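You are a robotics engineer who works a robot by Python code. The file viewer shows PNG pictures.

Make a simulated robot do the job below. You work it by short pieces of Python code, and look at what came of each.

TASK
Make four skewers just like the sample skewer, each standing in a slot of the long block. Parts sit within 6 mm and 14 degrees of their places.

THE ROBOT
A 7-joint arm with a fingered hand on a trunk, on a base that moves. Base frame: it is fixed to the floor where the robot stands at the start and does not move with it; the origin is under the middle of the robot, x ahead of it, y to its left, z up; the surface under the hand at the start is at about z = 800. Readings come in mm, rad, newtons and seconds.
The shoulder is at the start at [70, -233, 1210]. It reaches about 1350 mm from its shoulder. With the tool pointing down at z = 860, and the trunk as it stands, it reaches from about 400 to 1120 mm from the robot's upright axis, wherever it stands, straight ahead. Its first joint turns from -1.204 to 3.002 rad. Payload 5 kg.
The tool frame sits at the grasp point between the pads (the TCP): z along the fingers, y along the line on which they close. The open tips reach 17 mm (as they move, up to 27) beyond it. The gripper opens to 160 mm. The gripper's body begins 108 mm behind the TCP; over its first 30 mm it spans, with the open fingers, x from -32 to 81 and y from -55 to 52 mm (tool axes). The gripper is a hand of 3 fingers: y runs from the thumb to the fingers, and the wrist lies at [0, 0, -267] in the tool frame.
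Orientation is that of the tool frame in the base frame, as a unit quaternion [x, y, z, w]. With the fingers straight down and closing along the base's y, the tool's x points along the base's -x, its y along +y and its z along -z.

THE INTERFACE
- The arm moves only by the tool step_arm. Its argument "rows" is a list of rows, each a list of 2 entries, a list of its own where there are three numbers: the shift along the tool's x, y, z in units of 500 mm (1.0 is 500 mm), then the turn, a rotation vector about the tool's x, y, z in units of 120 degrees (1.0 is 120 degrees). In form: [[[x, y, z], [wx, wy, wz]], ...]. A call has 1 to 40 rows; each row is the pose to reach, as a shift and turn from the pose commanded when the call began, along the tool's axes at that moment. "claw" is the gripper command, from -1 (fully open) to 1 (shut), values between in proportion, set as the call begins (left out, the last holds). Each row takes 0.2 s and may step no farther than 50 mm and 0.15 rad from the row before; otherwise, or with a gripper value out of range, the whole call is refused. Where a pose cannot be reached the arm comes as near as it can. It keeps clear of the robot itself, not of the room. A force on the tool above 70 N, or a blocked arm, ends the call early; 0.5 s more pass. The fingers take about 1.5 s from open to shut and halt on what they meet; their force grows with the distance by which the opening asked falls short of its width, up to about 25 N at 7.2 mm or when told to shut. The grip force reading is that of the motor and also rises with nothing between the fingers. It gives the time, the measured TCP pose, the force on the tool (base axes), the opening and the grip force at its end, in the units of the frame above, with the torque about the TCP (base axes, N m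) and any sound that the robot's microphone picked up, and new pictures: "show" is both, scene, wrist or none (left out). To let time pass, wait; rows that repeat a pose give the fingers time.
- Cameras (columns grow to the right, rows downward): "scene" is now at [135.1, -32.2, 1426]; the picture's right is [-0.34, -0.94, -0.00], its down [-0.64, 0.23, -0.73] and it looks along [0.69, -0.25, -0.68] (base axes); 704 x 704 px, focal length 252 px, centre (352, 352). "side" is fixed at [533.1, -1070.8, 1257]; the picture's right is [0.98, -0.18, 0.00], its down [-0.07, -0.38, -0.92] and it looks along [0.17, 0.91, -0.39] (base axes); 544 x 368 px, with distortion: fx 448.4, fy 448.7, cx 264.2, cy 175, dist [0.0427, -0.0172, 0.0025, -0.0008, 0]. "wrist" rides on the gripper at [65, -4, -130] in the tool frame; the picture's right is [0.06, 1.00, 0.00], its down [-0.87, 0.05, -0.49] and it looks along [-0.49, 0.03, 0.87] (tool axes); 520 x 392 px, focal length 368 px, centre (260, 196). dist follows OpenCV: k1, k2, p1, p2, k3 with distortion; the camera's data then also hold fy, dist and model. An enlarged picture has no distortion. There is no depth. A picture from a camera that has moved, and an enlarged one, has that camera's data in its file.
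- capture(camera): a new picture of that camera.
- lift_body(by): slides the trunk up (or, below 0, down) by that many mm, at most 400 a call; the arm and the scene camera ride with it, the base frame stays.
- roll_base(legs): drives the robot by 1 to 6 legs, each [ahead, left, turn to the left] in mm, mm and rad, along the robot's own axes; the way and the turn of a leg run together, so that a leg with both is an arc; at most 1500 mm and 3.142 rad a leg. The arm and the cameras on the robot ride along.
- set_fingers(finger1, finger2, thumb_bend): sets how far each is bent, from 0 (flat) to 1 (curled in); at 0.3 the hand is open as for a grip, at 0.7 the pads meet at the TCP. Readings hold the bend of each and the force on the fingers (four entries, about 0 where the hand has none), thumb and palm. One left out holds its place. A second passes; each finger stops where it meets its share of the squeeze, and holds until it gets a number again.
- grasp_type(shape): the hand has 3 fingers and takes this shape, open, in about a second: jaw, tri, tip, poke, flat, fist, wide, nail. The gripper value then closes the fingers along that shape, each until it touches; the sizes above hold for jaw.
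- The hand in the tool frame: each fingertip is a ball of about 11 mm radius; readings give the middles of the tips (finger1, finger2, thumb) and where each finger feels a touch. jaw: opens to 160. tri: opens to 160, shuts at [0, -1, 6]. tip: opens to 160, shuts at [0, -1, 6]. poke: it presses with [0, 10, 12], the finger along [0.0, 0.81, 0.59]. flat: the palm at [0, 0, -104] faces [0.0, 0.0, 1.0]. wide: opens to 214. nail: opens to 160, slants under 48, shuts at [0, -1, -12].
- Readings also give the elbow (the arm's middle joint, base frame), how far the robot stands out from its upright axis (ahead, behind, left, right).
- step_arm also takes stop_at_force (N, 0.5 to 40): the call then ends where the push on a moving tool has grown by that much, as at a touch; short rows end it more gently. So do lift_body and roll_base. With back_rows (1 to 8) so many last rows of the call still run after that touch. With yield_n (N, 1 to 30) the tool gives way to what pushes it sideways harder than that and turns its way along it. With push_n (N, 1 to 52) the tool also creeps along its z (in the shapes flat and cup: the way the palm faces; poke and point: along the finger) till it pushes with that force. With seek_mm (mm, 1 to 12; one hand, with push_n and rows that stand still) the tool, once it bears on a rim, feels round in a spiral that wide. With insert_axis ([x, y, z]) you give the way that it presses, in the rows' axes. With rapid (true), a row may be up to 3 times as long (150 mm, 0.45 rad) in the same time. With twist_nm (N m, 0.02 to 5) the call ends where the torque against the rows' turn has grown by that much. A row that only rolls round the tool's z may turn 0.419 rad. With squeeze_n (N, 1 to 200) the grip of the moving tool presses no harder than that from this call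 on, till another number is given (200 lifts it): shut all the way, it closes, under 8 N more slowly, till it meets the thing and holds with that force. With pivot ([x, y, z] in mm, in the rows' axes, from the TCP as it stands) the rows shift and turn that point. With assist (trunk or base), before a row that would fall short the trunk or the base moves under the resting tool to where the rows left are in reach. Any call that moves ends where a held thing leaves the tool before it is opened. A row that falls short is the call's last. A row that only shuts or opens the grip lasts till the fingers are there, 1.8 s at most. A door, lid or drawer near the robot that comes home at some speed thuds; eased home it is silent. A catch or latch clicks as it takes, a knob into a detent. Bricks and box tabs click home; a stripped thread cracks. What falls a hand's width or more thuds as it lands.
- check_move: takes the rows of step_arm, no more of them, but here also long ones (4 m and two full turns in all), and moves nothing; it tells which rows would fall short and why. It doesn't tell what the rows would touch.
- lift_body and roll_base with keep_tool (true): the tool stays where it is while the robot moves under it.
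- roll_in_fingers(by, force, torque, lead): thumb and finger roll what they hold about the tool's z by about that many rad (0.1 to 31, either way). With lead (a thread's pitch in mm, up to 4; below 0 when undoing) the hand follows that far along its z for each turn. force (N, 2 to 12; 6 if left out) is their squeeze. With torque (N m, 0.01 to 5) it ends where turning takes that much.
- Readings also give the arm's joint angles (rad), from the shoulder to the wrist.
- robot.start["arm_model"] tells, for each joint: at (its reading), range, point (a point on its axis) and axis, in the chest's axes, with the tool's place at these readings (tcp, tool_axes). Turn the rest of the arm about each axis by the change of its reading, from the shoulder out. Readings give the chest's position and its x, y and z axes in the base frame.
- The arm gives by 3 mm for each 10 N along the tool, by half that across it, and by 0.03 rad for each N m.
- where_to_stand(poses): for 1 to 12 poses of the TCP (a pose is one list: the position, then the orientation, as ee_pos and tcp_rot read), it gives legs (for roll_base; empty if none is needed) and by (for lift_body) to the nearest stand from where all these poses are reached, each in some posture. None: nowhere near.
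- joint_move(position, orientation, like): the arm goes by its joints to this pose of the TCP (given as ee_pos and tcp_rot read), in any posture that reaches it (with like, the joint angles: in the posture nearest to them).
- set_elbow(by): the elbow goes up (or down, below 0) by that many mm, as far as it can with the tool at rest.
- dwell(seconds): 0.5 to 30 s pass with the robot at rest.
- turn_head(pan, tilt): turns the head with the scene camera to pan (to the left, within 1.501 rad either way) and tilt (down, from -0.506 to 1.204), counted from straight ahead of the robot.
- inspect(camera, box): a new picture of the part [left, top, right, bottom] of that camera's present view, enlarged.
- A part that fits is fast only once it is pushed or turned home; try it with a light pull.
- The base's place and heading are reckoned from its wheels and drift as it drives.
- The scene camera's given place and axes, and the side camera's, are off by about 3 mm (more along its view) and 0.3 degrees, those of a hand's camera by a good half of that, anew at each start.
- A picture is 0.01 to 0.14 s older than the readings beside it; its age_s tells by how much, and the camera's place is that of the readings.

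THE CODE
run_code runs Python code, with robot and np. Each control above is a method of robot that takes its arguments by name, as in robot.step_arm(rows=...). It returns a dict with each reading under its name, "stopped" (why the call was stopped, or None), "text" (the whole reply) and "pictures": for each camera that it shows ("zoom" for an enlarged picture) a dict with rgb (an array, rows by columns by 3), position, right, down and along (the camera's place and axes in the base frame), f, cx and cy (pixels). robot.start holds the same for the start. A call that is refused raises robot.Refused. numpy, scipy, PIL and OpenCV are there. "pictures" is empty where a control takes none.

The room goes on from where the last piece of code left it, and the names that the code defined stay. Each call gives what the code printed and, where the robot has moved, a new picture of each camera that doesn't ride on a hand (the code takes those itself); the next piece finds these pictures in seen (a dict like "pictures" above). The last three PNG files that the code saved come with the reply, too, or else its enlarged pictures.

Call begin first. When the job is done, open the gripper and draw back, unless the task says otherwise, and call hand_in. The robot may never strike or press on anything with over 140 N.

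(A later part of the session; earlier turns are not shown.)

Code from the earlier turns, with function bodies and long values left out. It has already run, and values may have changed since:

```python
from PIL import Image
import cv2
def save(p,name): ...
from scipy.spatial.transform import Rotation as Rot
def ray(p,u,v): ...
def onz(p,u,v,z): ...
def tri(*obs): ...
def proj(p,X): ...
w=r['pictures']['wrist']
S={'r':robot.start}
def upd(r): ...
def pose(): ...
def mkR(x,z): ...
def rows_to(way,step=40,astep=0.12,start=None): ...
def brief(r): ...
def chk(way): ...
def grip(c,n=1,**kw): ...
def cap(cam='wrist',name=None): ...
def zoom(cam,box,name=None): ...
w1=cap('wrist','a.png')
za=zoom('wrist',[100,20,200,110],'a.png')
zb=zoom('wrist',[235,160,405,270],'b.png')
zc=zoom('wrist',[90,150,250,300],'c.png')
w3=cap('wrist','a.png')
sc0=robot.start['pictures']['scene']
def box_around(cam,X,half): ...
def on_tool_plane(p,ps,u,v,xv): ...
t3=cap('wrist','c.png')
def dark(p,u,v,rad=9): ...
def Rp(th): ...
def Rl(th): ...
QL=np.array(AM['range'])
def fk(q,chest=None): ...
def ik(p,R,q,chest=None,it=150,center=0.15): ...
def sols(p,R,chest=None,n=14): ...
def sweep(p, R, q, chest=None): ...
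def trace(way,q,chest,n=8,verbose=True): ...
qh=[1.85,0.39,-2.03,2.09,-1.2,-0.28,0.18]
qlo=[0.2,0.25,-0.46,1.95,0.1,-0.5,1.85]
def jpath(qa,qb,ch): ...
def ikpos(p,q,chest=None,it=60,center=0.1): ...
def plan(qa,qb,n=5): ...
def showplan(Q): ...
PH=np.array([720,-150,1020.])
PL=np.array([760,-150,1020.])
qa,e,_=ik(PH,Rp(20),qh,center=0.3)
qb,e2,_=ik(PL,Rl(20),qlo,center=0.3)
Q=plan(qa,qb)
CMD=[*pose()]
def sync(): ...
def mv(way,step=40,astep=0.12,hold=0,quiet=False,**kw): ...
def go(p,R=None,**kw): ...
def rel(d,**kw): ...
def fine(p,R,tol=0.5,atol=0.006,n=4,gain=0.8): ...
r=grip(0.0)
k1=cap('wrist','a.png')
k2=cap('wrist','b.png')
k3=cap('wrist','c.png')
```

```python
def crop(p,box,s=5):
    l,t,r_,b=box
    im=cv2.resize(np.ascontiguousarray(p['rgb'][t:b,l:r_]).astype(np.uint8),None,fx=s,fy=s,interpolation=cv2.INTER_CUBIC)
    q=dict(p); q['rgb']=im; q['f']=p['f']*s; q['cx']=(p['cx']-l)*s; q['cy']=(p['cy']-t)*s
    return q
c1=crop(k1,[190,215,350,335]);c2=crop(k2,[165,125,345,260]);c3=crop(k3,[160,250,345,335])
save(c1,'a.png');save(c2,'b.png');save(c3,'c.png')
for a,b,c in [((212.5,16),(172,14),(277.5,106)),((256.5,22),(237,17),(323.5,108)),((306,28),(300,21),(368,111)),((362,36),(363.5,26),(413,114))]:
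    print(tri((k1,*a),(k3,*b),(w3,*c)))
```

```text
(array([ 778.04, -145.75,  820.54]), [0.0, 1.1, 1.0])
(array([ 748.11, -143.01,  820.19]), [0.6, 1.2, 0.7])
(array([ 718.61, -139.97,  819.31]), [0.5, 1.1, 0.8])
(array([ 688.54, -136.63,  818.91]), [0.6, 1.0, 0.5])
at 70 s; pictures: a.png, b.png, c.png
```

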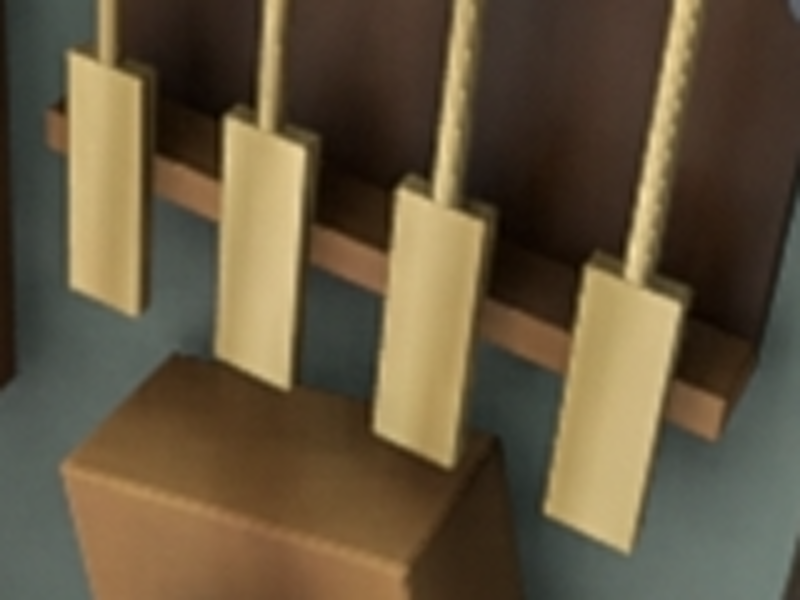

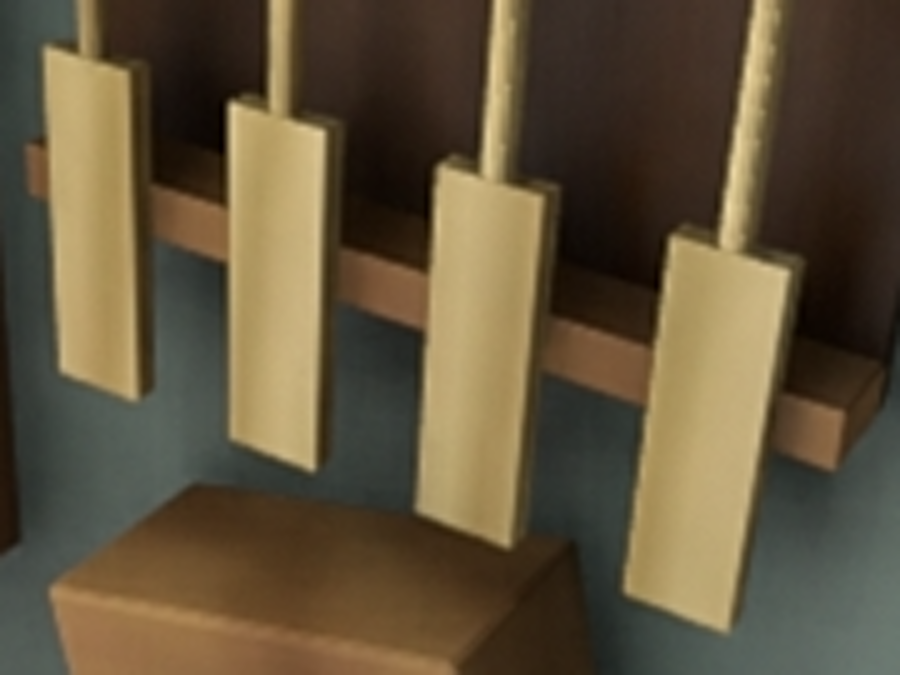

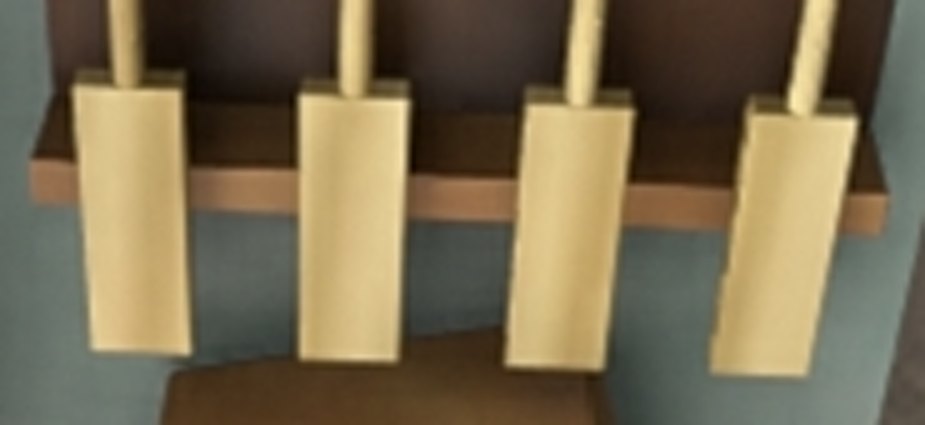

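```python
P1=[[(67,51),(143,78),(139,316),(69,288)],[(224,116),(307,146),(289,391),(215,359)],[(396,188),(487,221),(453,470),(372,431)],[(584,264),(683,301),(630,555),(543,513)]]
P2=[[(44,46),(132,72),(138,402),(58,370)],[(228,102),(328,128),(316,473),(228,437)],[(437,166),(547,197),(511,550),(414,510)],[(670,234),(792,269),(730,633),(622,591)]]
P3=[[(73,86),(184,90),(192,355),(90,352)],[(299,95),(411,99),(400,362),(299,359)],[(524,105),(636,109),(606,370),(504,366)],[(747,114),(858,118),(808,377),(708,373)]]
PB=[[(51,110),(108,114),(94,280),(40,277)],[(175,119),(232,122),(207,286),(154,284)],[(298,126),(355,130),(321,293),(267,290)],[(420,134),(477,137),(433,299),(380,296)]]
PAD=[]
for i in range(4):
    C=[]
    for j in range(4):
        X,e=tri((c1,*P1[i][j]),(c2,*P2[i][j]),(c3,*P3[i][j]),(zb,*PB[i][j])); C.append(X); print(i,j,X,e)
    C=np.array(C); PAD.append(C); print(' width',np.linalg.norm(C[0]-C[1]),np.linalg.norm(C[2]-C[3]),'len',np.linalg.norm(C[0]-C[3]))
print('rail top corner',tri((c1,718,440),(c2,836,471),(c3,880,235)), tri((c1,724,404),(c2,846,410),(c3,888,194)))
print('rail foot',tri((c1,757,345),(c2,884,363),(c3,868,130)))
print('thick', tri((c1,691,290),(c2,803,258),(c3,853,101)))
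```

```text
0 0 [798.97   2.26 822.13] [1.4, 0.6, 1.2, 0.4]
0 1 [785.07   4.   821.26] [1.0, 0.6, 1.1, 0.6]
0 2 [789.65  52.58 821.87] [0.8, 0.5, 1.2, 0.8]
0 3 [803.8   50.97 822.44] [1.4, 0.8, 1.3, 0.7]
 width 14.03396474935412 14.251778558286723 len 48.951179954834984
1 0 [769.37   5.22 822.18] [1.3, 0.5, 1.4, 0.6]
1 1 [755.16   6.74 821.39] [1.1, 0.7, 1.1, 0.7]
1 2 [759.87  55.78 821.68] [1.3, 0.4, 1.4, 0.5]
1 3 [774.01  54.16 822.21] [1.6, 0.8, 1.5, 0.7]
 width 14.317799274458684 14.240210045241476 len 49.16037920181898
2 0 [739.67   8.4  821.83] [1.5, 0.4, 1.4, 0.4]
2 1 [725.31   9.98 821.19] [1.1, 0.5, 1.1, 0.5]
2 2 [729.91  58.6  821.9 ] [1.3, 0.4, 1.5, 0.5]
2 3 [744.4   57.05 821.95] [1.3, 0.6, 1.4, 0.7]
 width 14.466369863976585 14.572670022363917 len 48.88551958555047
3 0 [709.98  11.36 821.55] [1.4, 0.5, 1.4, 0.6]
3 1 [695.57  12.74 821.19] [1.1, 0.5, 1.1, 0.4]
3 2 [700.21  61.54 821.67] [1.5, 0.5, 1.4, 0.5]
3 3 [714.57  60.07 821.74] [1.4, 0.5, 1.5, 0.7]
 width 14.480255230528643 14.428813461413638 len 48.91895101986931
rail top corner (array([690.29,  38.64, 816.52]), [1.4, 0.3, 1.2]) (array([689.64,  30.41, 817.32]), [1.9, 0.6, 1.4])
rail foot (array([689.91,  30.97, 803.01]), [1.6, 0.5, 1.1])
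thick (array([695.62,  12.67, 817.9 ]), [1.5, 0.4, 1.1])
at 70 s; pictures: none, as the robot has not moved
```

```python
TIPS=np.array([[778.3,-145.3,819.5],[748.2,-142.6,819.5],[718.8,-139.7,819.5],[688.5,-136.4,819.5]])
SH=np.array([[*(C[0,:2]+C[1,:2])/2,819.5] for C in PAD])
def pickpose(i,th=10,d=38,ys=-2.3,zs=5.8):
    a=TIPS[i]-SH[i]; a/=np.linalg.norm(a); n=np.array([-a[1],a[0],0]); t=np.radians(th)
    R=mkR(a,np.sin(t)*n+np.array([0,0,-np.cos(t)]))
    return SH[i]+a*d-R.apply([0,ys,zs]),R
def claw(w): return 1-2*w/160
r=grip(claw(10),n=3)
pp,RR=pickpose(3); print(pp)
ph=pp-RR.apply([0,0,25])
go(ph+[0,0,30],RR); go(ph,RR,step=15); fine(ph,RR)
print(S['r']['fingertips'])
def mark(p,Xs,col=(255,0,0),rad=3):
    im=np.ascontiguousarray(p['rgb']).astype(np.uint8).copy()
    for X in Xs:
        u,v=proj(p,X); cv2.circle(im,(int(round(u-.5)),int(round(v-.5))),rad,col,1)
    return im
def tips_w():
    P,R=pose(); return [P+R.apply(t) for t in S['r']['fingertips']]
wz=zoom('wrist',[150,70,390,250])
im=mark(wz,[SH[3]+(TIPS[3]-SH[3])*f for f in np.linspace(0,1,8)]+[SH[2]+(TIPS[2]-SH[2])*f for f in np.linspace(0,1,8)])
im=mark({**wz,'rgb':im},tips_w(),(0,255,0),int(11*wz['f']/150))
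Image.fromarray(im).save('a.png')
sz=zoom('side',box_around('side',pp+[10,0,10],31),'b.png')
```

```text
t 72.4 pos [738.5, -88.1, 881.4] F [0.1, 0.2, 0.2] w 10.7 gf 0.1   
[695.88 -25.46 824.81]
t 73.2 pos [691.9, -25.6, 879.7] F [-0.5, -0.2, -0.3] w 11.5 gf 0.1   
t 74.0 pos [691.1, -26.4, 848.6] F [-0.3, 0.3, 0.0] w 11.5 gf 0.1   
fine 3 err [-0.34  0.05  0.13] [ 0.25 -0.02 -0.02]
[[14.9, 15.1, 5.5], [-14.6, 15.5, 6.5], [-0.1, -17.2, 3.8]]
at 76 s; pictures: scene, side, a.png, b.png
```

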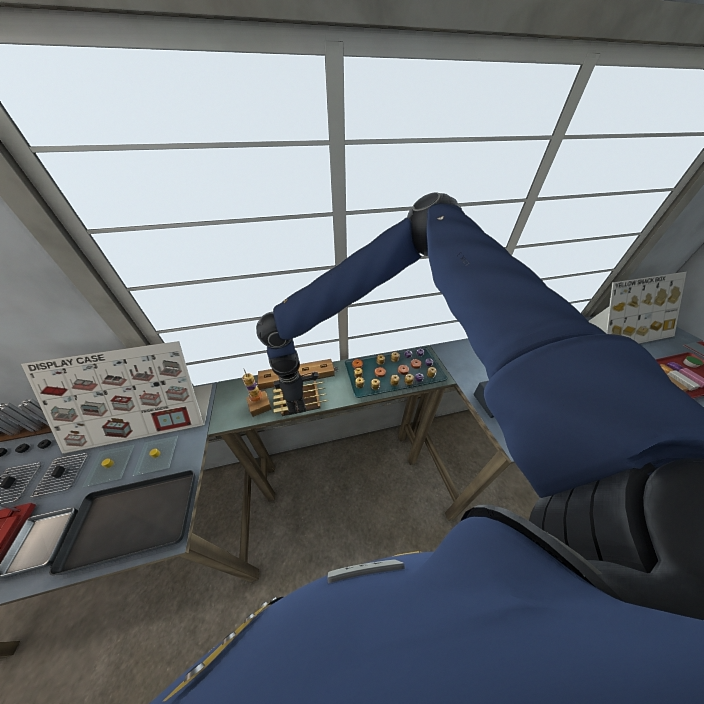

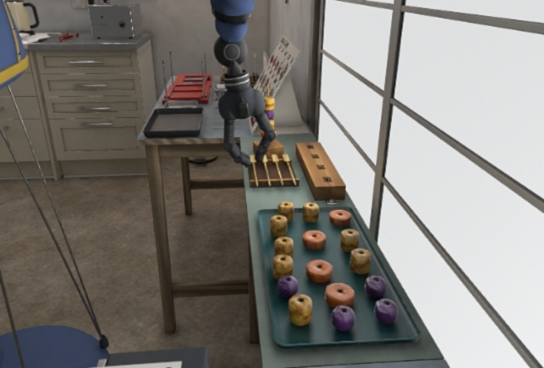

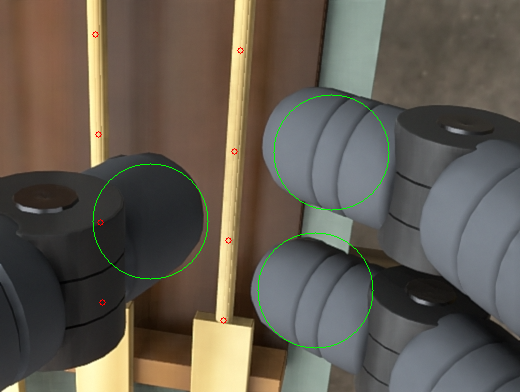

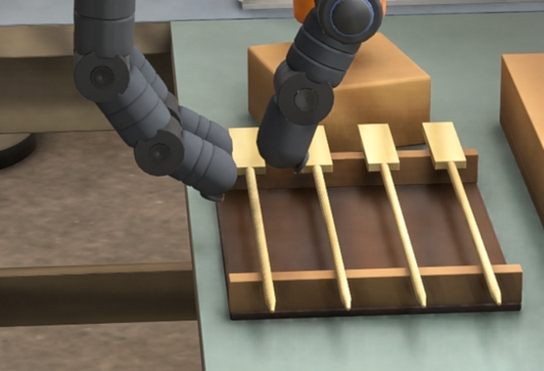

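```python
pp,RR=pickpose(3,ys=-3.0)
d=pp-pose()[0]
r=rel(d,step=4,stop_at_force=3,hold=1)
print(pp-pose()[0], r.get('touch'), r['finger forces'])
wz=zoom('wrist',[150,70,390,250],'a.png')
sz=zoom('side',box_around('side',pp+[10,0,10],31),'b.png')
```

```text
t 77.7 pos [695.4, -23.0, 824.5] F [0.0, 0.1, -0.5] w 11.5 gf 0.1   
[-0.21 -2.4   0.19] None [0.0, 0.0, 0.0, 0.0, 0.0, 0.1]
at 78 s; pictures: scene, side, a.png, b.png
```

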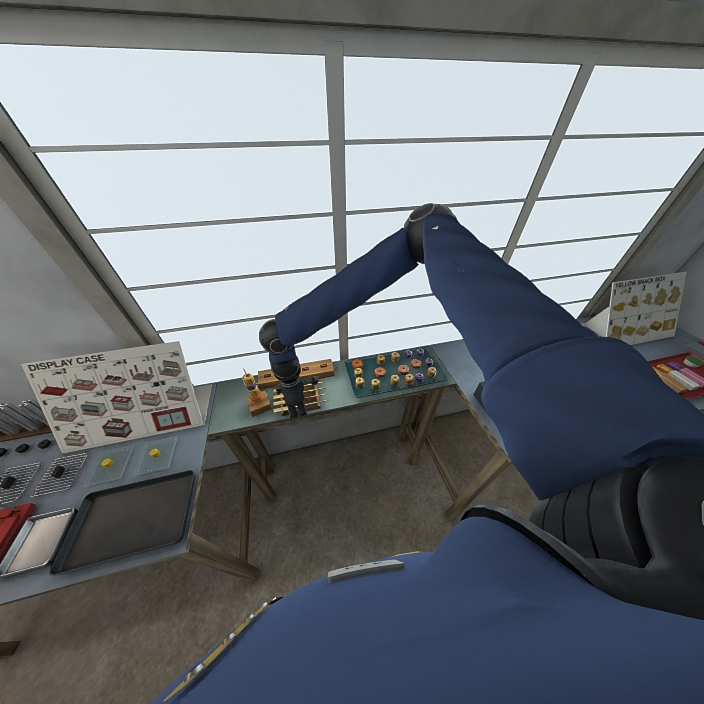

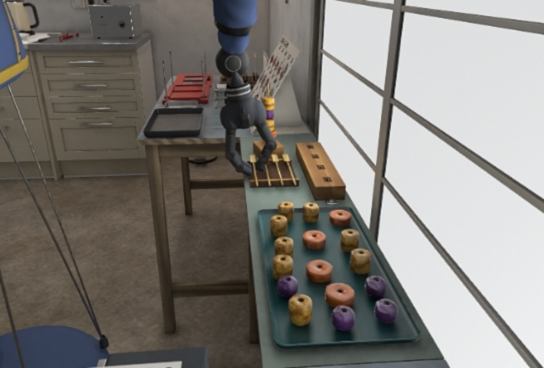

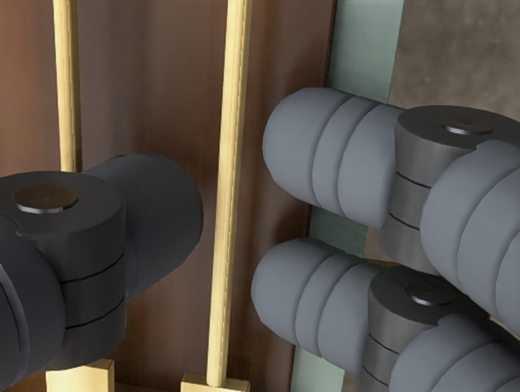

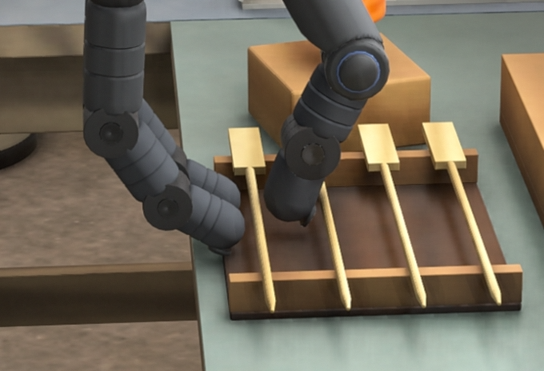

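```python
r=grip(1,n=3,squeeze_n=15)
r=upd(robot.dwell(seconds=0.7))
print(r['fingertips'],r.get('touch'),r['finger forces'],r['width'],r['ft_force'])
g0=cap('wrist','a.png')
sz=zoom('side',box_around('side',pp+[10,0,10],31),'b.png')
```

```text
t 79.3 pos [695.3, -23.0, 825.0] F [0.2, -0.2, 0.8] w 2.0 gf 14.8   
[[15.7, 10.2, 6.6], [-14.9, 10.0, 6.0], [0.1, -11.1, 4.1]] [[14.4, 1.9, 4.6], [-15.0, 2.8, 5.3], [0.7, -1.7, 4.7]] [6.0, 6.0, 0.0, 0.0, 12.0, 0.0] 2.0 [0.4, -0.1, 0.0]
at 80 s; pictures: scene, side, a.png, b.png
```

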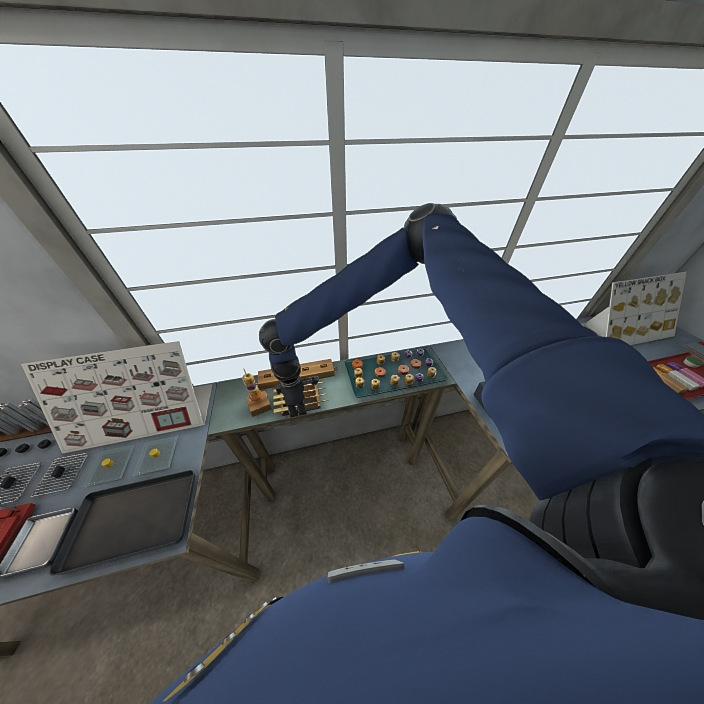

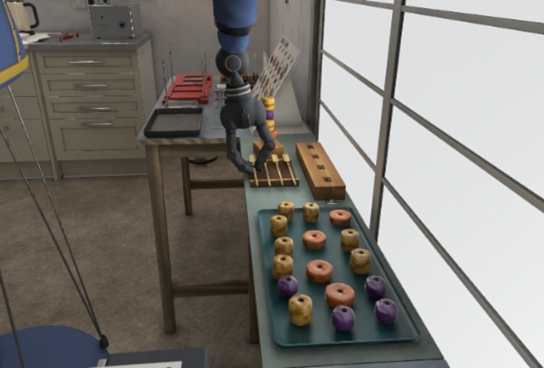

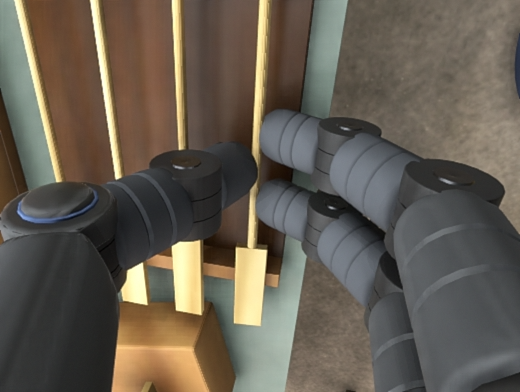

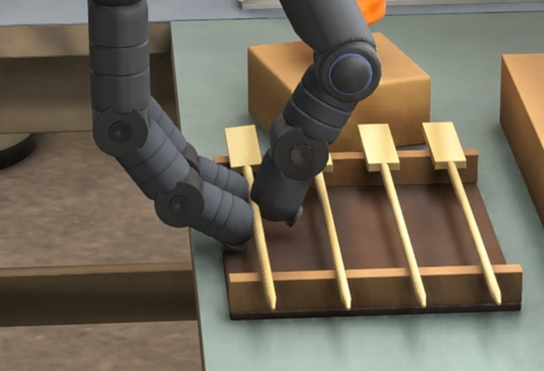

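```python
rel([-2,0,12],step=4); rel([-5,-10,60],step=20)
PH=np.array([720,-150,1020.]);PL=np.array([760,-150,1020.])
r=go(PH,Rp(10),step=30)
print(r['joint angles'],r['finger forces'],r.get('touch'))
g1=cap('wrist','a.png')
qa=np.array(r['joint angles']); qb,e2,_=ik(PL,Rl(10),qlo,center=0.3)
Q=plan(qa,qb); showplan(Q)
```

```text
t 81.4 pos [692.9, -24.9, 836.8] F [-0.2, -0.3, 0.4] w 2.0 gf 14.3   
t 82.7 pos [688.9, -35.8, 896.6] F [0.8, -0.3, -0.7] w 2.0 gf 15.3   
t 84.3 pos [721.5, -149.0, 1018.9] F [0.5, -0.1, -0.6] w 2.2 gf 15.2   
[1.925, 0.586, -2.056, 2.033, -1.183, -0.04, -0.075] [6.3, 6.2, 0.0, 0.0, 12.7, 0.0] [[15.2, 1.1, 4.9], [-14.6, 1.0, 5.1], [0.4, -3.0, 4.7]]
[ 1.75  0.78 -1.87  2.06 -1.04 -0.07  0.1 ] tcp [ 714. -126. 1013.] tip [ 674. -221.  973.] butt [ 749.  -46. 1036.] wr [ 665. -196. 1265.] el [ 489. -606. 1444.]
[ 1.57  0.98 -1.69  2.09 -0.9  -0.09  0.28] tcp [ 727. -149. 1025.] tip [ 660. -211.  963.] butt [ 785.  -95. 1068.] wr [ 653. -271. 1250.] el [ 415. -680. 1376.]
[ 1.35  1.06 -1.53  2.12 -0.72 -0.13  0.45] tcp [ 729. -134. 1019.] tip [ 646. -160.  951.] butt [ 799. -108. 1069.] wr [ 634. -293. 1212.] el [ 372. -706. 1315.]
[ 1.13  1.14 -1.37  2.14 -0.55 -0.16  0.63] tcp [ 736. -149. 1024.] tip [ 647. -136.  960.] butt [ 813. -154. 1070.] wr [ 612. -325. 1182.] el [ 318. -730. 1273.]
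[ 0.9   1.14 -1.22  2.16 -0.36 -0.22  0.8 ] tcp [ 740. -137. 1023.] tip [652. -89. 976.] butt [ 817. -169. 1057.] wr [ 591. -322. 1144.] el [ 289. -731. 1224.]
[ 0.67  1.14 -1.07  2.17 -0.16 -0.27  0.98] tcp [ 744. -150. 1022.] tip [ 666.  -75. 1002.] butt [ 814. -205. 1036.] wr [ 566. -328. 1112.] el [ 250. -732. 1184.]
[ 0.45  1.04 -0.92  2.18  0.03 -0.33  1.15] tcp [ 750. -128. 1029.] tip [ 688.  -39. 1046.] butt [ 808. -196. 1013.] wr [ 547. -294. 1077.] el [ 229. -704. 1109.]
[ 0.24  0.93 -0.78  2.19  0.23 -0.39  1.33] tcp [ 752. -150. 1021.] tip [ 715.  -63. 1078.] butt [ 790. -216.  974.] wr [ 520. -279. 1044.] el [ 182. -672. 1040.]
[ 0.11  0.68 -0.67  2.19  0.4  -0.45  1.5 ] tcp [ 763. -129. 1039.] tip [ 748.  -76. 1134.] butt [ 784. -169.  961.] wr [ 510. -214. 1032.] el [ 154. -570.  933.]
[-0.01  0.42 -0.56  2.19  0.56 -0.51  1.68] tcp [ 760. -150. 1020.] tip [ 765. -150. 1130.] butt [ 765. -150.  930.] wr [ 494. -172. 1020.] el [ 101. -449.  858.]
at 84 s; pictures: scene, side, a.png
```

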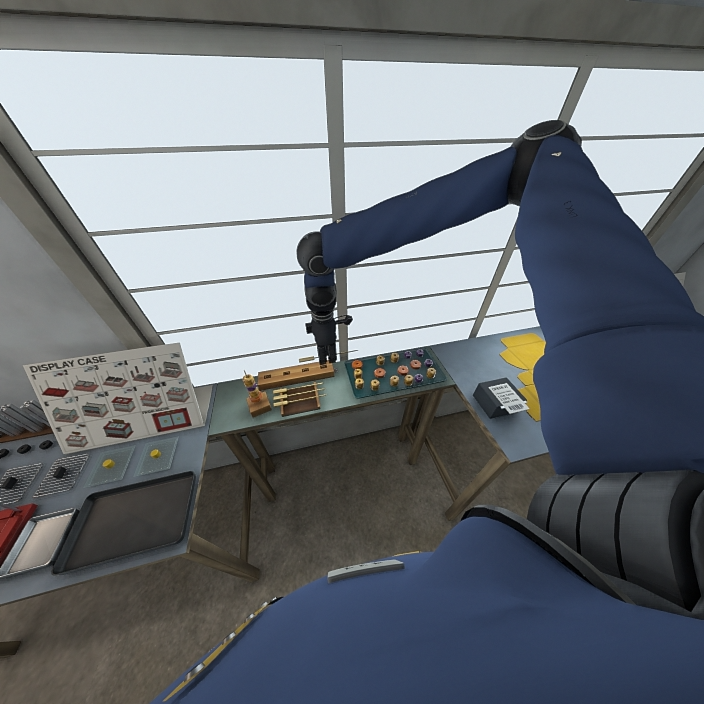

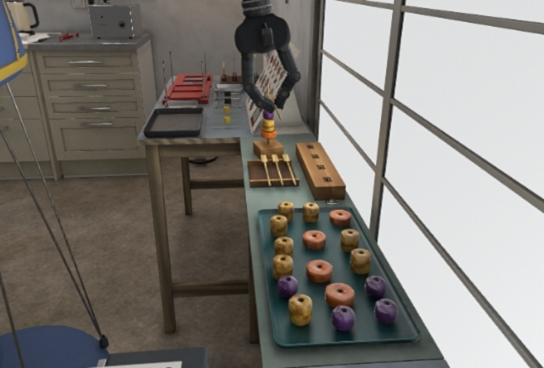

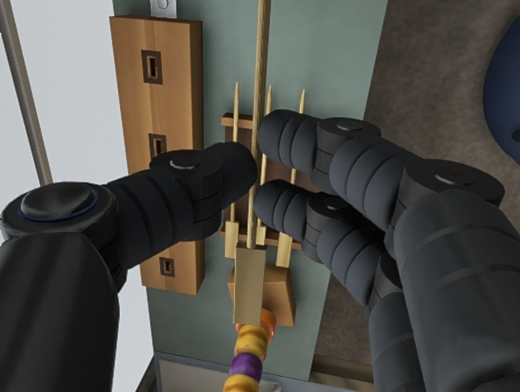

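```python
def runplan(Q,final=None):
    for k,q in enumerate(Q[1:]):
        x,R,_,_=fk(q); R=Rot.from_matrix(R)
        if final is not None and k==len(Q)-2: x,R=final
        r=upd(robot.joint_move(position=[float(v) for v in x],orientation=[float(v) for v in R.as_quat()],like=[float(v) for v in q]))
        CMD[0],CMD[1]=np.array(x,float),R
        brief(r); print('   dq',np.array(r['joint angles'])-q, r['elbow'])
        if r.get('stopped') or np.abs(np.array(r['joint angles'])-q).max()>0.5: print('HALT'); return False
    return True
runplan(Q,(PL,Rl(10)))
g2=cap('wrist','a.png'); print(S['r'].get('touch'))
```

```text
t 86.7 pos [727.8, -149.0, 1024.7] F [0.5, -0.4, -0.1] w 1.9 gf 14.9   
   dq [-0.03  0.    0.05  0.01 -0.04 -0.02  0.  ] [413.2, -679.6, 1366.1]
t 89.1 pos [734.7, -149.8, 1026.0] F [0.4, 0.1, 0.2] w 1.9 gf 15.2   
   dq [ 0.02  0.   -0.01  0.02 -0.01 -0.01  0.01] [317.2, -729.6, 1276.5]
t 91.9 pos [741.0, -149.8, 1023.7] F [0.4, -0.3, -0.1] w 1.9 gf 15.1   
   dq [ 0.01  0.01 -0.    0.02 -0.01 -0.01  0.  ] [248.7, -731.2, 1184.5]
t 94.6 pos [750.1, -151.9, 1021.0] F [-0.4, 0.1, 0.0] w 1.9 gf 15.4   
   dq [-0.02 -0.01  0.03  0.01 -0.01 -0.01 -0.01] [172.0, -668.3, 1039.6]
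t 96.7 pos [759.8, -150.0, 1019.5] F [0.3, -1.3, -1.0] w 1.9 gf 15.7   
   dq [ 0.42  0.31 -0.63 -0.01  0.51 -0.1   0.14] [258.9, -587.5, 982.5]
HALT
[[15.4, 1.1, 4.7], [-14.9, 1.9, 4.8], [-0.2, -1.7, 4.8]]
at 97 s; pictures: scene, side, a.png
```

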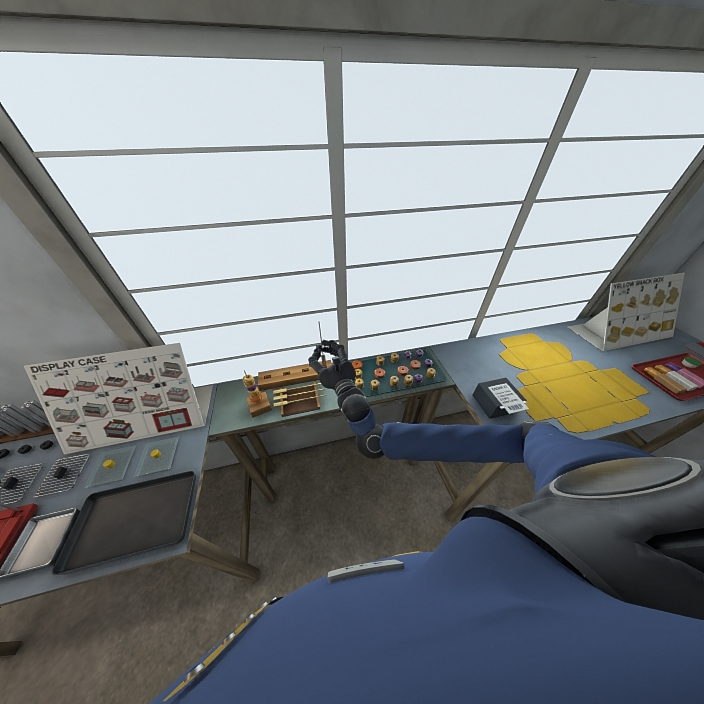

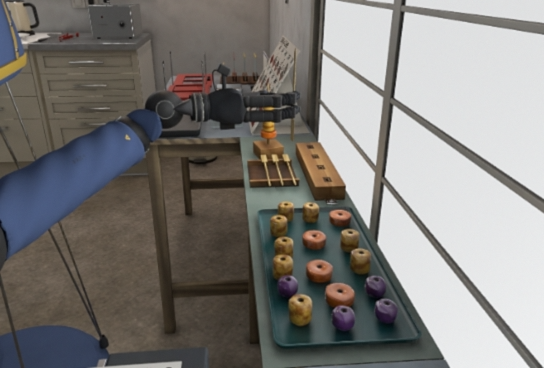

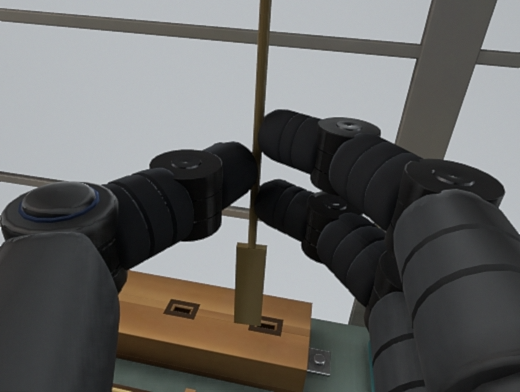

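```python
r=upd(robot.set_elbow(by=-70)); print(r['elbow'],r['joint angles'])
SLOT=np.array([[871.5,63.8,834.5],[864.4,-11,834.5],[857.3,-85.6,834.5],[850.3,-160.3,834.5]])
Rv=Rl(10)
def tcp_for(pt,R,tl): return np.array(pt)-R.apply(tl)
butt=np.array([-85.6,-0.3,4.8])
p=tcp_for(SLOT[1]+[0,0,25],Rv,butt)
chk([(p+[0,0,40],Rv),(p,Rv),(p-[0,0,60],Rv)])
go(p+[0,0,40],Rv,step=30); r=go(p,Rv,step=15); fine(p,Rv); print(r['elbow'],r['joint angles'])
wa=zoom('wrist',[170,230,330,350],'a.png')
sa=zoom('side',box_around('side',SLOT[1]+[0,0,45],31),'b.png')
sb=zoom('side',box_around('side',SLOT[1]+[0,0,115],52),'c.png')
```

```text
[171.7, -529.4, 910.6] [0.166, 0.606, -0.834, 2.194, 0.817, -0.557, 1.744]
every row is in reach
fingertips at the last pose, as now bent (base frame): [[867.0, -20.0, 901.0], [867.0, -20.0, 871.0], [863.0, 1.0, 886.0]]
t 99.9 pos [860.4, -13.2, 985.7] F [0.2, 0.0, 0.6] w 1.9 gf 15.2   
t 100.8 pos [858.8, -11.6, 945.6] F [0.1, 0.8, -0.7] w 1.9 gf 15.4   
fine 1 err [ 0.24 -0.09  0.4 ] [ 0.08 -0.08  0.01]
[251.0, -382.2, 867.4] [0.295, 0.319, -0.911, 1.836, 0.805, -0.44, 1.724]
at 101 s; pictures: scene, side, a.png, b.png, c.png
```

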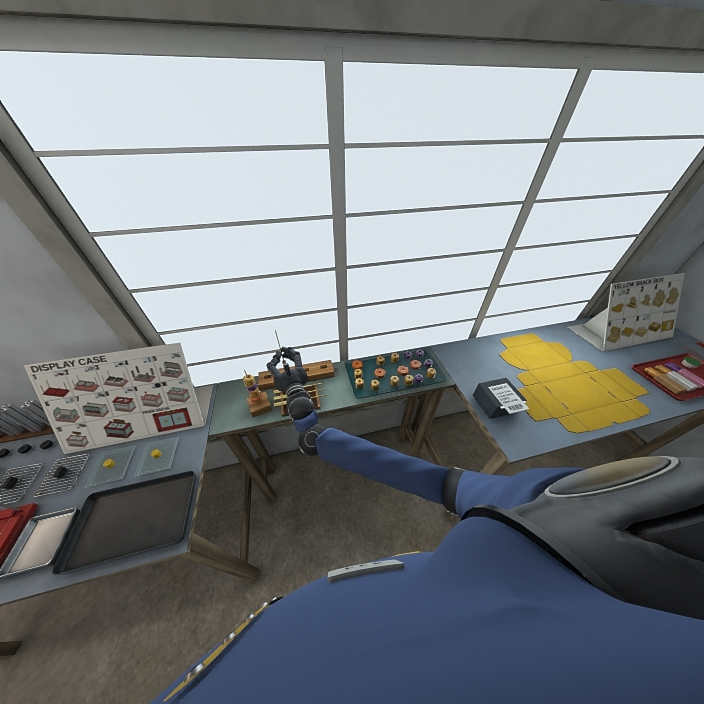

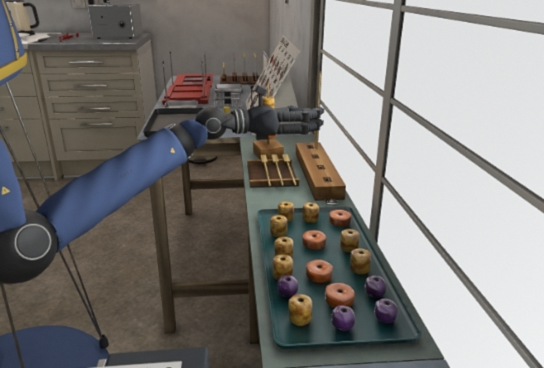

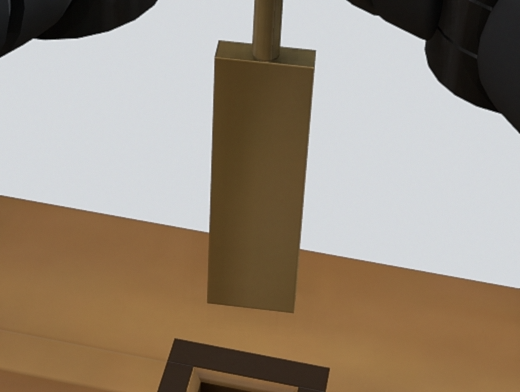

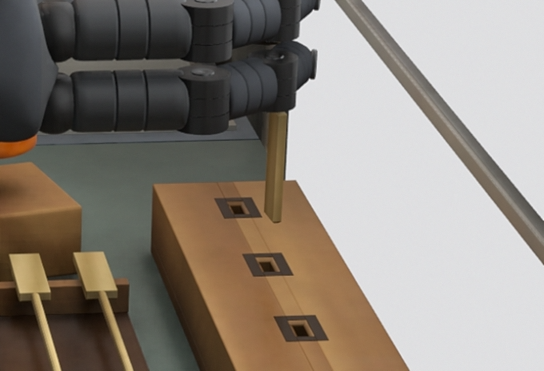

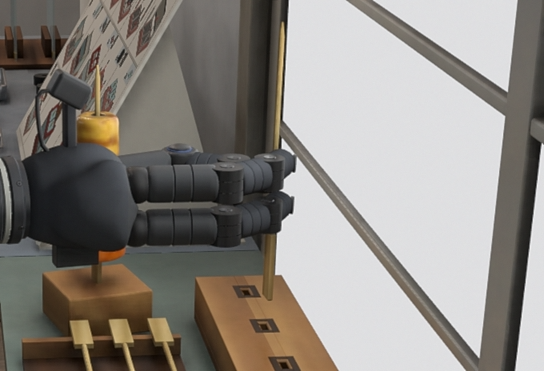

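```python
def up2(p,s=2):
    H,W=p['rgb'].shape[:2]; return crop(p,[0,0,W,H],s)
wa=up2(zoom('wrist',[150,235,358,392])); save(wa,'a.png')
sa=up2(zoom('side',box_around('side',SLOT[1]+[0,0,35],31))); save(sa,'b.png')
print(proj(sa,SLOT[1]),proj(sa,SLOT[0]),proj(sa,SLOT[2]),proj(wa,SLOT[1]))
P,R=pose()
print(proj(sb,P+R.apply([114,-0.3,4.8])),proj(sb,P+R.apply(butt)))
```

```text
[539.19 515.36] [478.06 401.34] [607.63 643.16] [496.53 574.34]
[279.88  29.22] [266.48 304.47]
at 101 s; pictures: a.png, b.png
```

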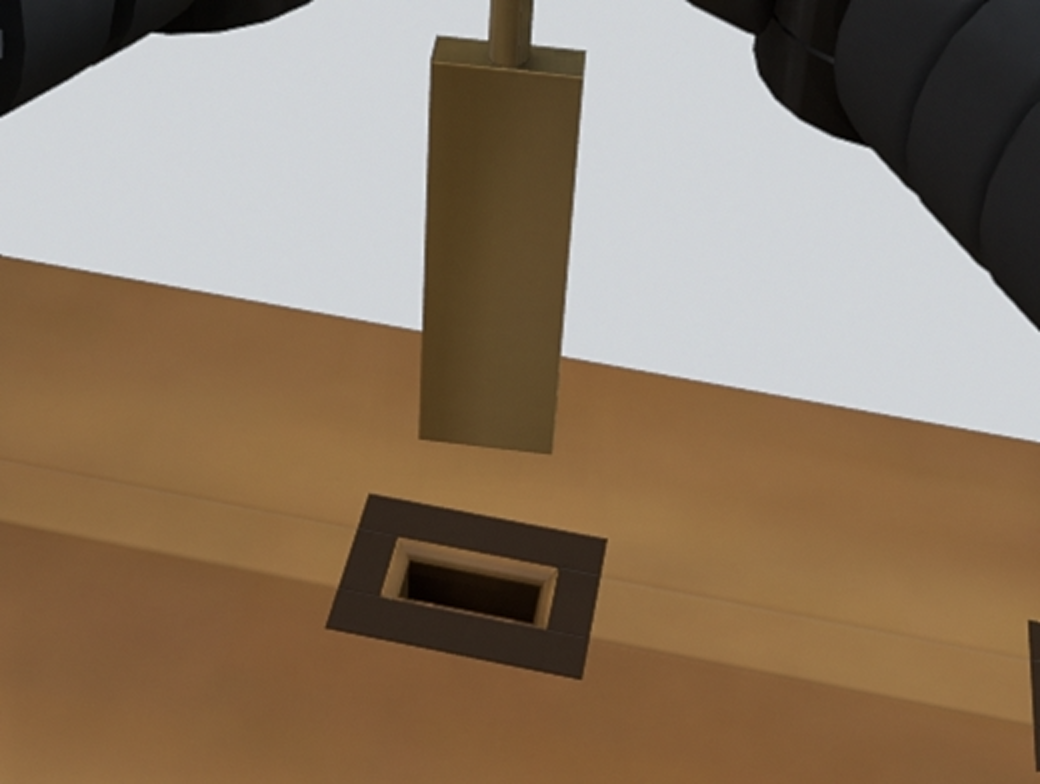

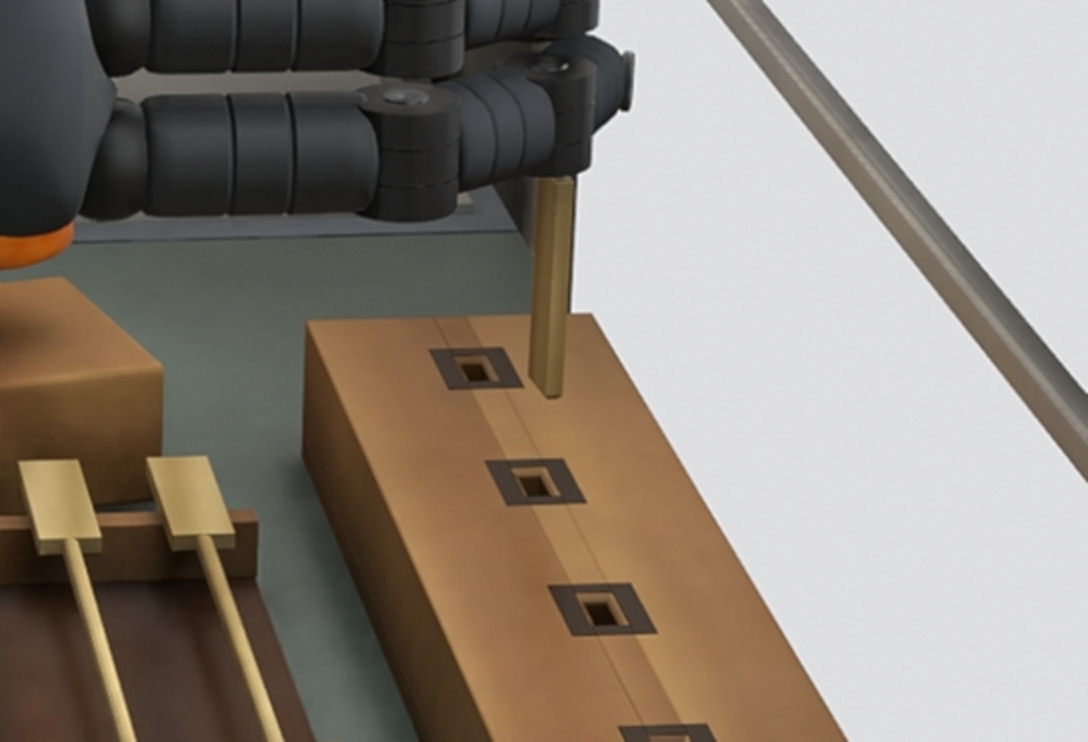

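```python
from scipy.optimize import least_squares
def corr(p,d):
    M=np.c_[p['right'],p['down'],p['along']]
    U,_,Vt=np.linalg.svd(M); M=U@Vt
    q=dict(p); q['position']=np.array(p['position'])+M@d[:3]; M=M@Rot.from_rotvec(d[3:]).as_matrix()
    q['right'],q['down'],q['along']=M.T; return q
def slotpt(B,i,sx=0,sy=0):
    a=np.array([np.sin(B[3]),np.cos(B[3]),0]); n=np.array([a[1],-a[0],0])
    return B[:3]-a*B[4]*i+n*sx*B[5]/2+a*sy*B[6]/2
OB=[]  # (pic, camkind, key, uv)
def add4(p,k,i,uvs,sg):
    for uv,s in zip(uvs,sg): OB.append((p,k,('s',i,*s),uv))
sgA=[(1,-1),(-1,-1),(-1,1),(1,1)]
add4(za,'w',2,[(170,89),(308,99),(321,314),(190,305)],sgA)
add4(zc,'w',1,[(185,30),(254,34),(260,128),(193,124)],sgA)
add4(zc,'w',0,[(207,263),(268,266),(272,338),(214,335)],sgA)
add4(wa,'w',1,[(607,539),(582,679),(326,628),(369,493)],sgA)
sgS=[(-1,1),(1,1),(1,-1),(-1,-1)]
add4(sa,'s',0,[(429,349),(505,348),(524,387),(447,388)],sgS)
add4(sa,'s',1,[(486,461),(565,459),(586,503),(506,505)],sgS)
add4(sa,'s',2,[(548,585),(632,583),(657,632),(572,635)],sgS)
for p,l in [(w,{3:(203,104),2:(269,114),1:(333,124),0:(395,134)}),(w3,{3:(159,92),2:(167,199),1:(173,279),0:(178,341)}),(w1,{2:(70,70),1:(90.5,183),0:(106,267)}),(t3,{3:(95,284),2:(106.5,338.5)}),(k1,{1:(119,109),0:(139,267)}) ,(g1,{3:(152,67),0:(167,267)})]:
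    for i,uv in l.items():
        if p is k1: i={1:2,0:0}[i]
        OB.append((p,'w',('s',i,0,0),uv))
FP={}
for i in range(4):
    for j in range(4):
        FP[('p',i,j)]=PAD[i][j]
        for p,L in ((c1,P1),(c2,P2),(c3,P3),(zb,PB)): OB.append((p,'w',('p',i,j),L[i][j]))
for j,uv in zip([3,2,1,0],[(205,456),(146,458),(170,536),(233,533)]): OB.append((sa,'s',('p',0,j),uv))
for j,uv in zip([3,2,1,0],[(77,460),(18,462),(37,541),(102,539)]): OB.append((sa,'s',('p',1,j),uv))
keys=list(FP)
def resid(x):
    dw,ds,B=x[:6],x[6:12],x[12:19]; X=dict(zip(keys,x[19:].reshape(-1,3))); out=[]; cache={}
    for p,k,key,uv in OB:
        if id(p) not in cache: cache[id(p)]=corr(p,dw if k=='w' else ds)
        q=cache[id(p)]; Xw=slotpt(B,*key[1:]) if key[0]=='s' else X[key]
        out+=list((proj(q,Xw)-uv)/q['f']*np.linalg.norm(Xw-q['position'])/0.5)
    return np.r_[out,dw[:3]/1.5,dw[3:]/0.003,ds[:3]/3,ds[3:]/0.005]
x0=np.r_[np.zeros(12),871.5,63.8,834.5,0.094,75,18,28,np.array([FP[k] for k in keys]).ravel()]
sol=least_squares(resid,x0,x_scale=np.r_[[1]*3,[.003]*3,[1]*3,[.003]*3,1,1,1,.01,1,1,1,np.ones(48)])
DW,DS,BL=sol.x[:6],sol.x[6:12],sol.x[12:19]
print(DW[:3],np.degrees(DW[3:]),DS[:3],np.degrees(DS[3:]),BL,np.degrees(BL[3]),'rms mm',0.5*np.sqrt(np.mean(sol.fun[:-12]**2)),'before',0.5*np.sqrt(np.mean(resid(x0)[:-12]**2)))
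rs=sol.fun[:-12].reshape(-1,2)*0.5
for nm in ['za','zc','wa','sa','w','w3','w1','t3','k1','g1','c1','c2','c3','zb']:
    m=[o[0] is globals()[nm] for o in OB]; print(nm,rs[m].mean(0),rs[m].std(0))
print(sol.x[19:].reshape(4,4,3).mean(1))
```

```text
[1.74 0.45 0.82] [-0.18  0.13 -0.15] [1.01 1.71 0.96] [-0.27 -0.13 -0.4 ] [868.55  64.81 835.49   0.09  74.87  17.9   27.69] 5.372807386899318 rms mm 0.618120112957047 before 2.4406604417410267
za [ 0.39 -0.55] [0.07 0.09]
zc [ 0.28 -0.67] [0.12 0.11]
wa [-1.19 -0.06] [0.04 0.04]
sa [0. 0.] [0.26 0.14]
w [-0.21  1.26] [0.12 0.22]
w3 [ 0.39 -0.18] [0.25 0.1 ]
w1 [-0.62  0.69] [0.19 0.1 ]
t3 [-0.49  0.83] [0.14 0.31]
k1 [-0.71  0.21] [0.11 0.44]
g1 [ 1.36 -0.62] [0.15 0.32]
c1 [ 0.17 -0.88] [0.08 0.19]
c2 [-0.14  0.85] [0.1  0.16]
c3 [0.1  0.96] [0.25 0.11]
zb [ 0.02 -0.91] [0.27 0.17]
[[791.83  28.89 821.65]
 [762.18  31.87 821.44]
 [732.4   34.67 821.48]
 [702.7   37.35 821.49]]
at 101 s; pictures: none, as the robot has not moved
```

```python
BL[4]=75
SLOT=np.array([slotpt(BL,i) for i in range(4)]); print(SLOT)
ay=np.array([np.sin(BL[3]),np.cos(BL[3]),0]); nx=np.array([ay[1],-ay[0],0]); ez=np.array([0,0,1.])
def anchor(p,d,Xs,uvs):
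    q=corr(p,d); e=np.mean([np.array(uv)-proj(q,X) for X,uv in zip(Xs,uvs)],0); q['cx']+=e[0]; q['cy']+=e[1]
    return q
def padpt(x,sx,sy,top,dims=(5,14,50)):
    R=Rot.from_rotvec(nx*x[3]+ay*x[4])*Rot.from_rotvec(ez*x[5])
    return x[:3]+R.apply(nx*sx*dims[0]/2+ay*sy*dims[1]/2+ez*top*dims[2])
def fitpad(obs,i,guess_h):
    def f(x):
        o=[]
        for q,key,uv in obs:
            X=padpt(x,*key); o+=list((proj(q,X)-uv)/q['f']*np.linalg.norm(X-q['position'])*(1 if np.linalg.norm(X-q['position'])<500 else .5))
        return np.array(o)
    s=least_squares(f,np.r_[SLOT[i]+[0,0,guess_h],0,0,0],x_scale=[1,1,1,.02,.02,.1]); x=s.x; d=x[:3]-SLOT[i]
    print('butt off (n,a,z)',np.array([d@nx,d@ay,d[2]]),'tilt about n,a, yaw deg',np.degrees(x[3:]),'res',np.abs(s.fun).max().round(2)); return x
qw=anchor(wa,DW,[slotpt(BL,1,*s) for s in sgA],[(607,539),(582,679),(326,628),(369,493)])
qs=corr(sa,DS); qsb=corr(sb,DS)
x=fitpad([(qw,(-1,1,0),(419,438)),(qw,(-1,-1,0),(552,453)),(qw,(-1,1,1),(432,63)),(qw,(-1,-1,1),(582,77)),(qw,(1,1,1),(436,37)),(qw,(1,-1,1),(585,51)),
          (qs,(-1,-1,0),(546,398)),(qs,(1,-1,0),(562,396)),(qs,(-1,1,0),(529,380)),(qsb,(0,0,4),(284,20))],1,25)
P,R=pose(); print(R.inv().apply(x[:3]-P), R.inv().apply(padpt(x,0,0,4)-P))
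print(proj(qsb,padpt(x,0,0,4)))
```

```text
[[ 868.55   64.81  835.49]
 [ 861.52   -9.86  835.49]
 [ 854.5   -84.53  835.49]
 [ 847.48 -159.2   835.49]]
butt off (n,a,z) [ 1.68 -0.37 21.73] tilt about n,a, yaw deg [-0.36 -0.08  5.06] res 0.89
[-87.48  -1.02   3.97] [112.52  -2.04   3.61]
[282.45  21.52]
at 101 s; pictures: none, as the robot has not moved
```

```python
def held_from(x):
    P,R=pose(); Rs=Rot.from_rotvec(nx*x[3]+ay*x[4])*Rot.from_rotvec(ez*x[5])
    return R.inv().apply(x[:3]-P),R.inv()*Rs      # butt in tool, skewer orientation in tool
HB,HR=held_from(x)
def slotpose(i,h):
    R=HR.inv(); return SLOT[i]+[0,0,h]-R.apply(HB),R
def overlay(q,i,col=(0,255,0)):
    P,R=pose(); im=np.ascontiguousarray(q['rgb']).astype(np.uint8).copy()
    for sx in (-1,1):
        for sy in (-1,1):
            for top in (0,1):
                X=P+R.apply(HB+HR.apply(nx*sx*2.5+ay*sy*7+ez*top*50)); u,v=proj(q,X); cv2.circle(im,(int(u),int(v)),3,col,1)
            u,v=proj(q,slotpt(BL,i,sx,sy)); cv2.circle(im,(int(u),int(v)),3,(255,0,0),1)
    return im
def look(i):
    wa=up2(zoom('wrist',[150,235,358,392])); sa=up2(zoom('side',box_around('side',SLOT[i]+[0,0,35],31)))
    Image.fromarray(overlay(corr(wa,DW),i)).save('a.png'); Image.fromarray(overlay(corr(sa,DS),i)).save('b.png'); return wa,sa
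p,R=slotpose(1,5); go(p,R,step=6,astep=0.03); fine(p,R)
wa,sa=look(1)
```

```text
t 102.9 pos [858.5, -11.1, 928.5] F [0.7, -0.5, 0.0] w 1.9 gf 15.2   
fine 1 err [ 0.1  -0.1   0.37] [ 0.21 -0.22 -0.04]
at 104 s; pictures: scene, side, a.png, b.png
```

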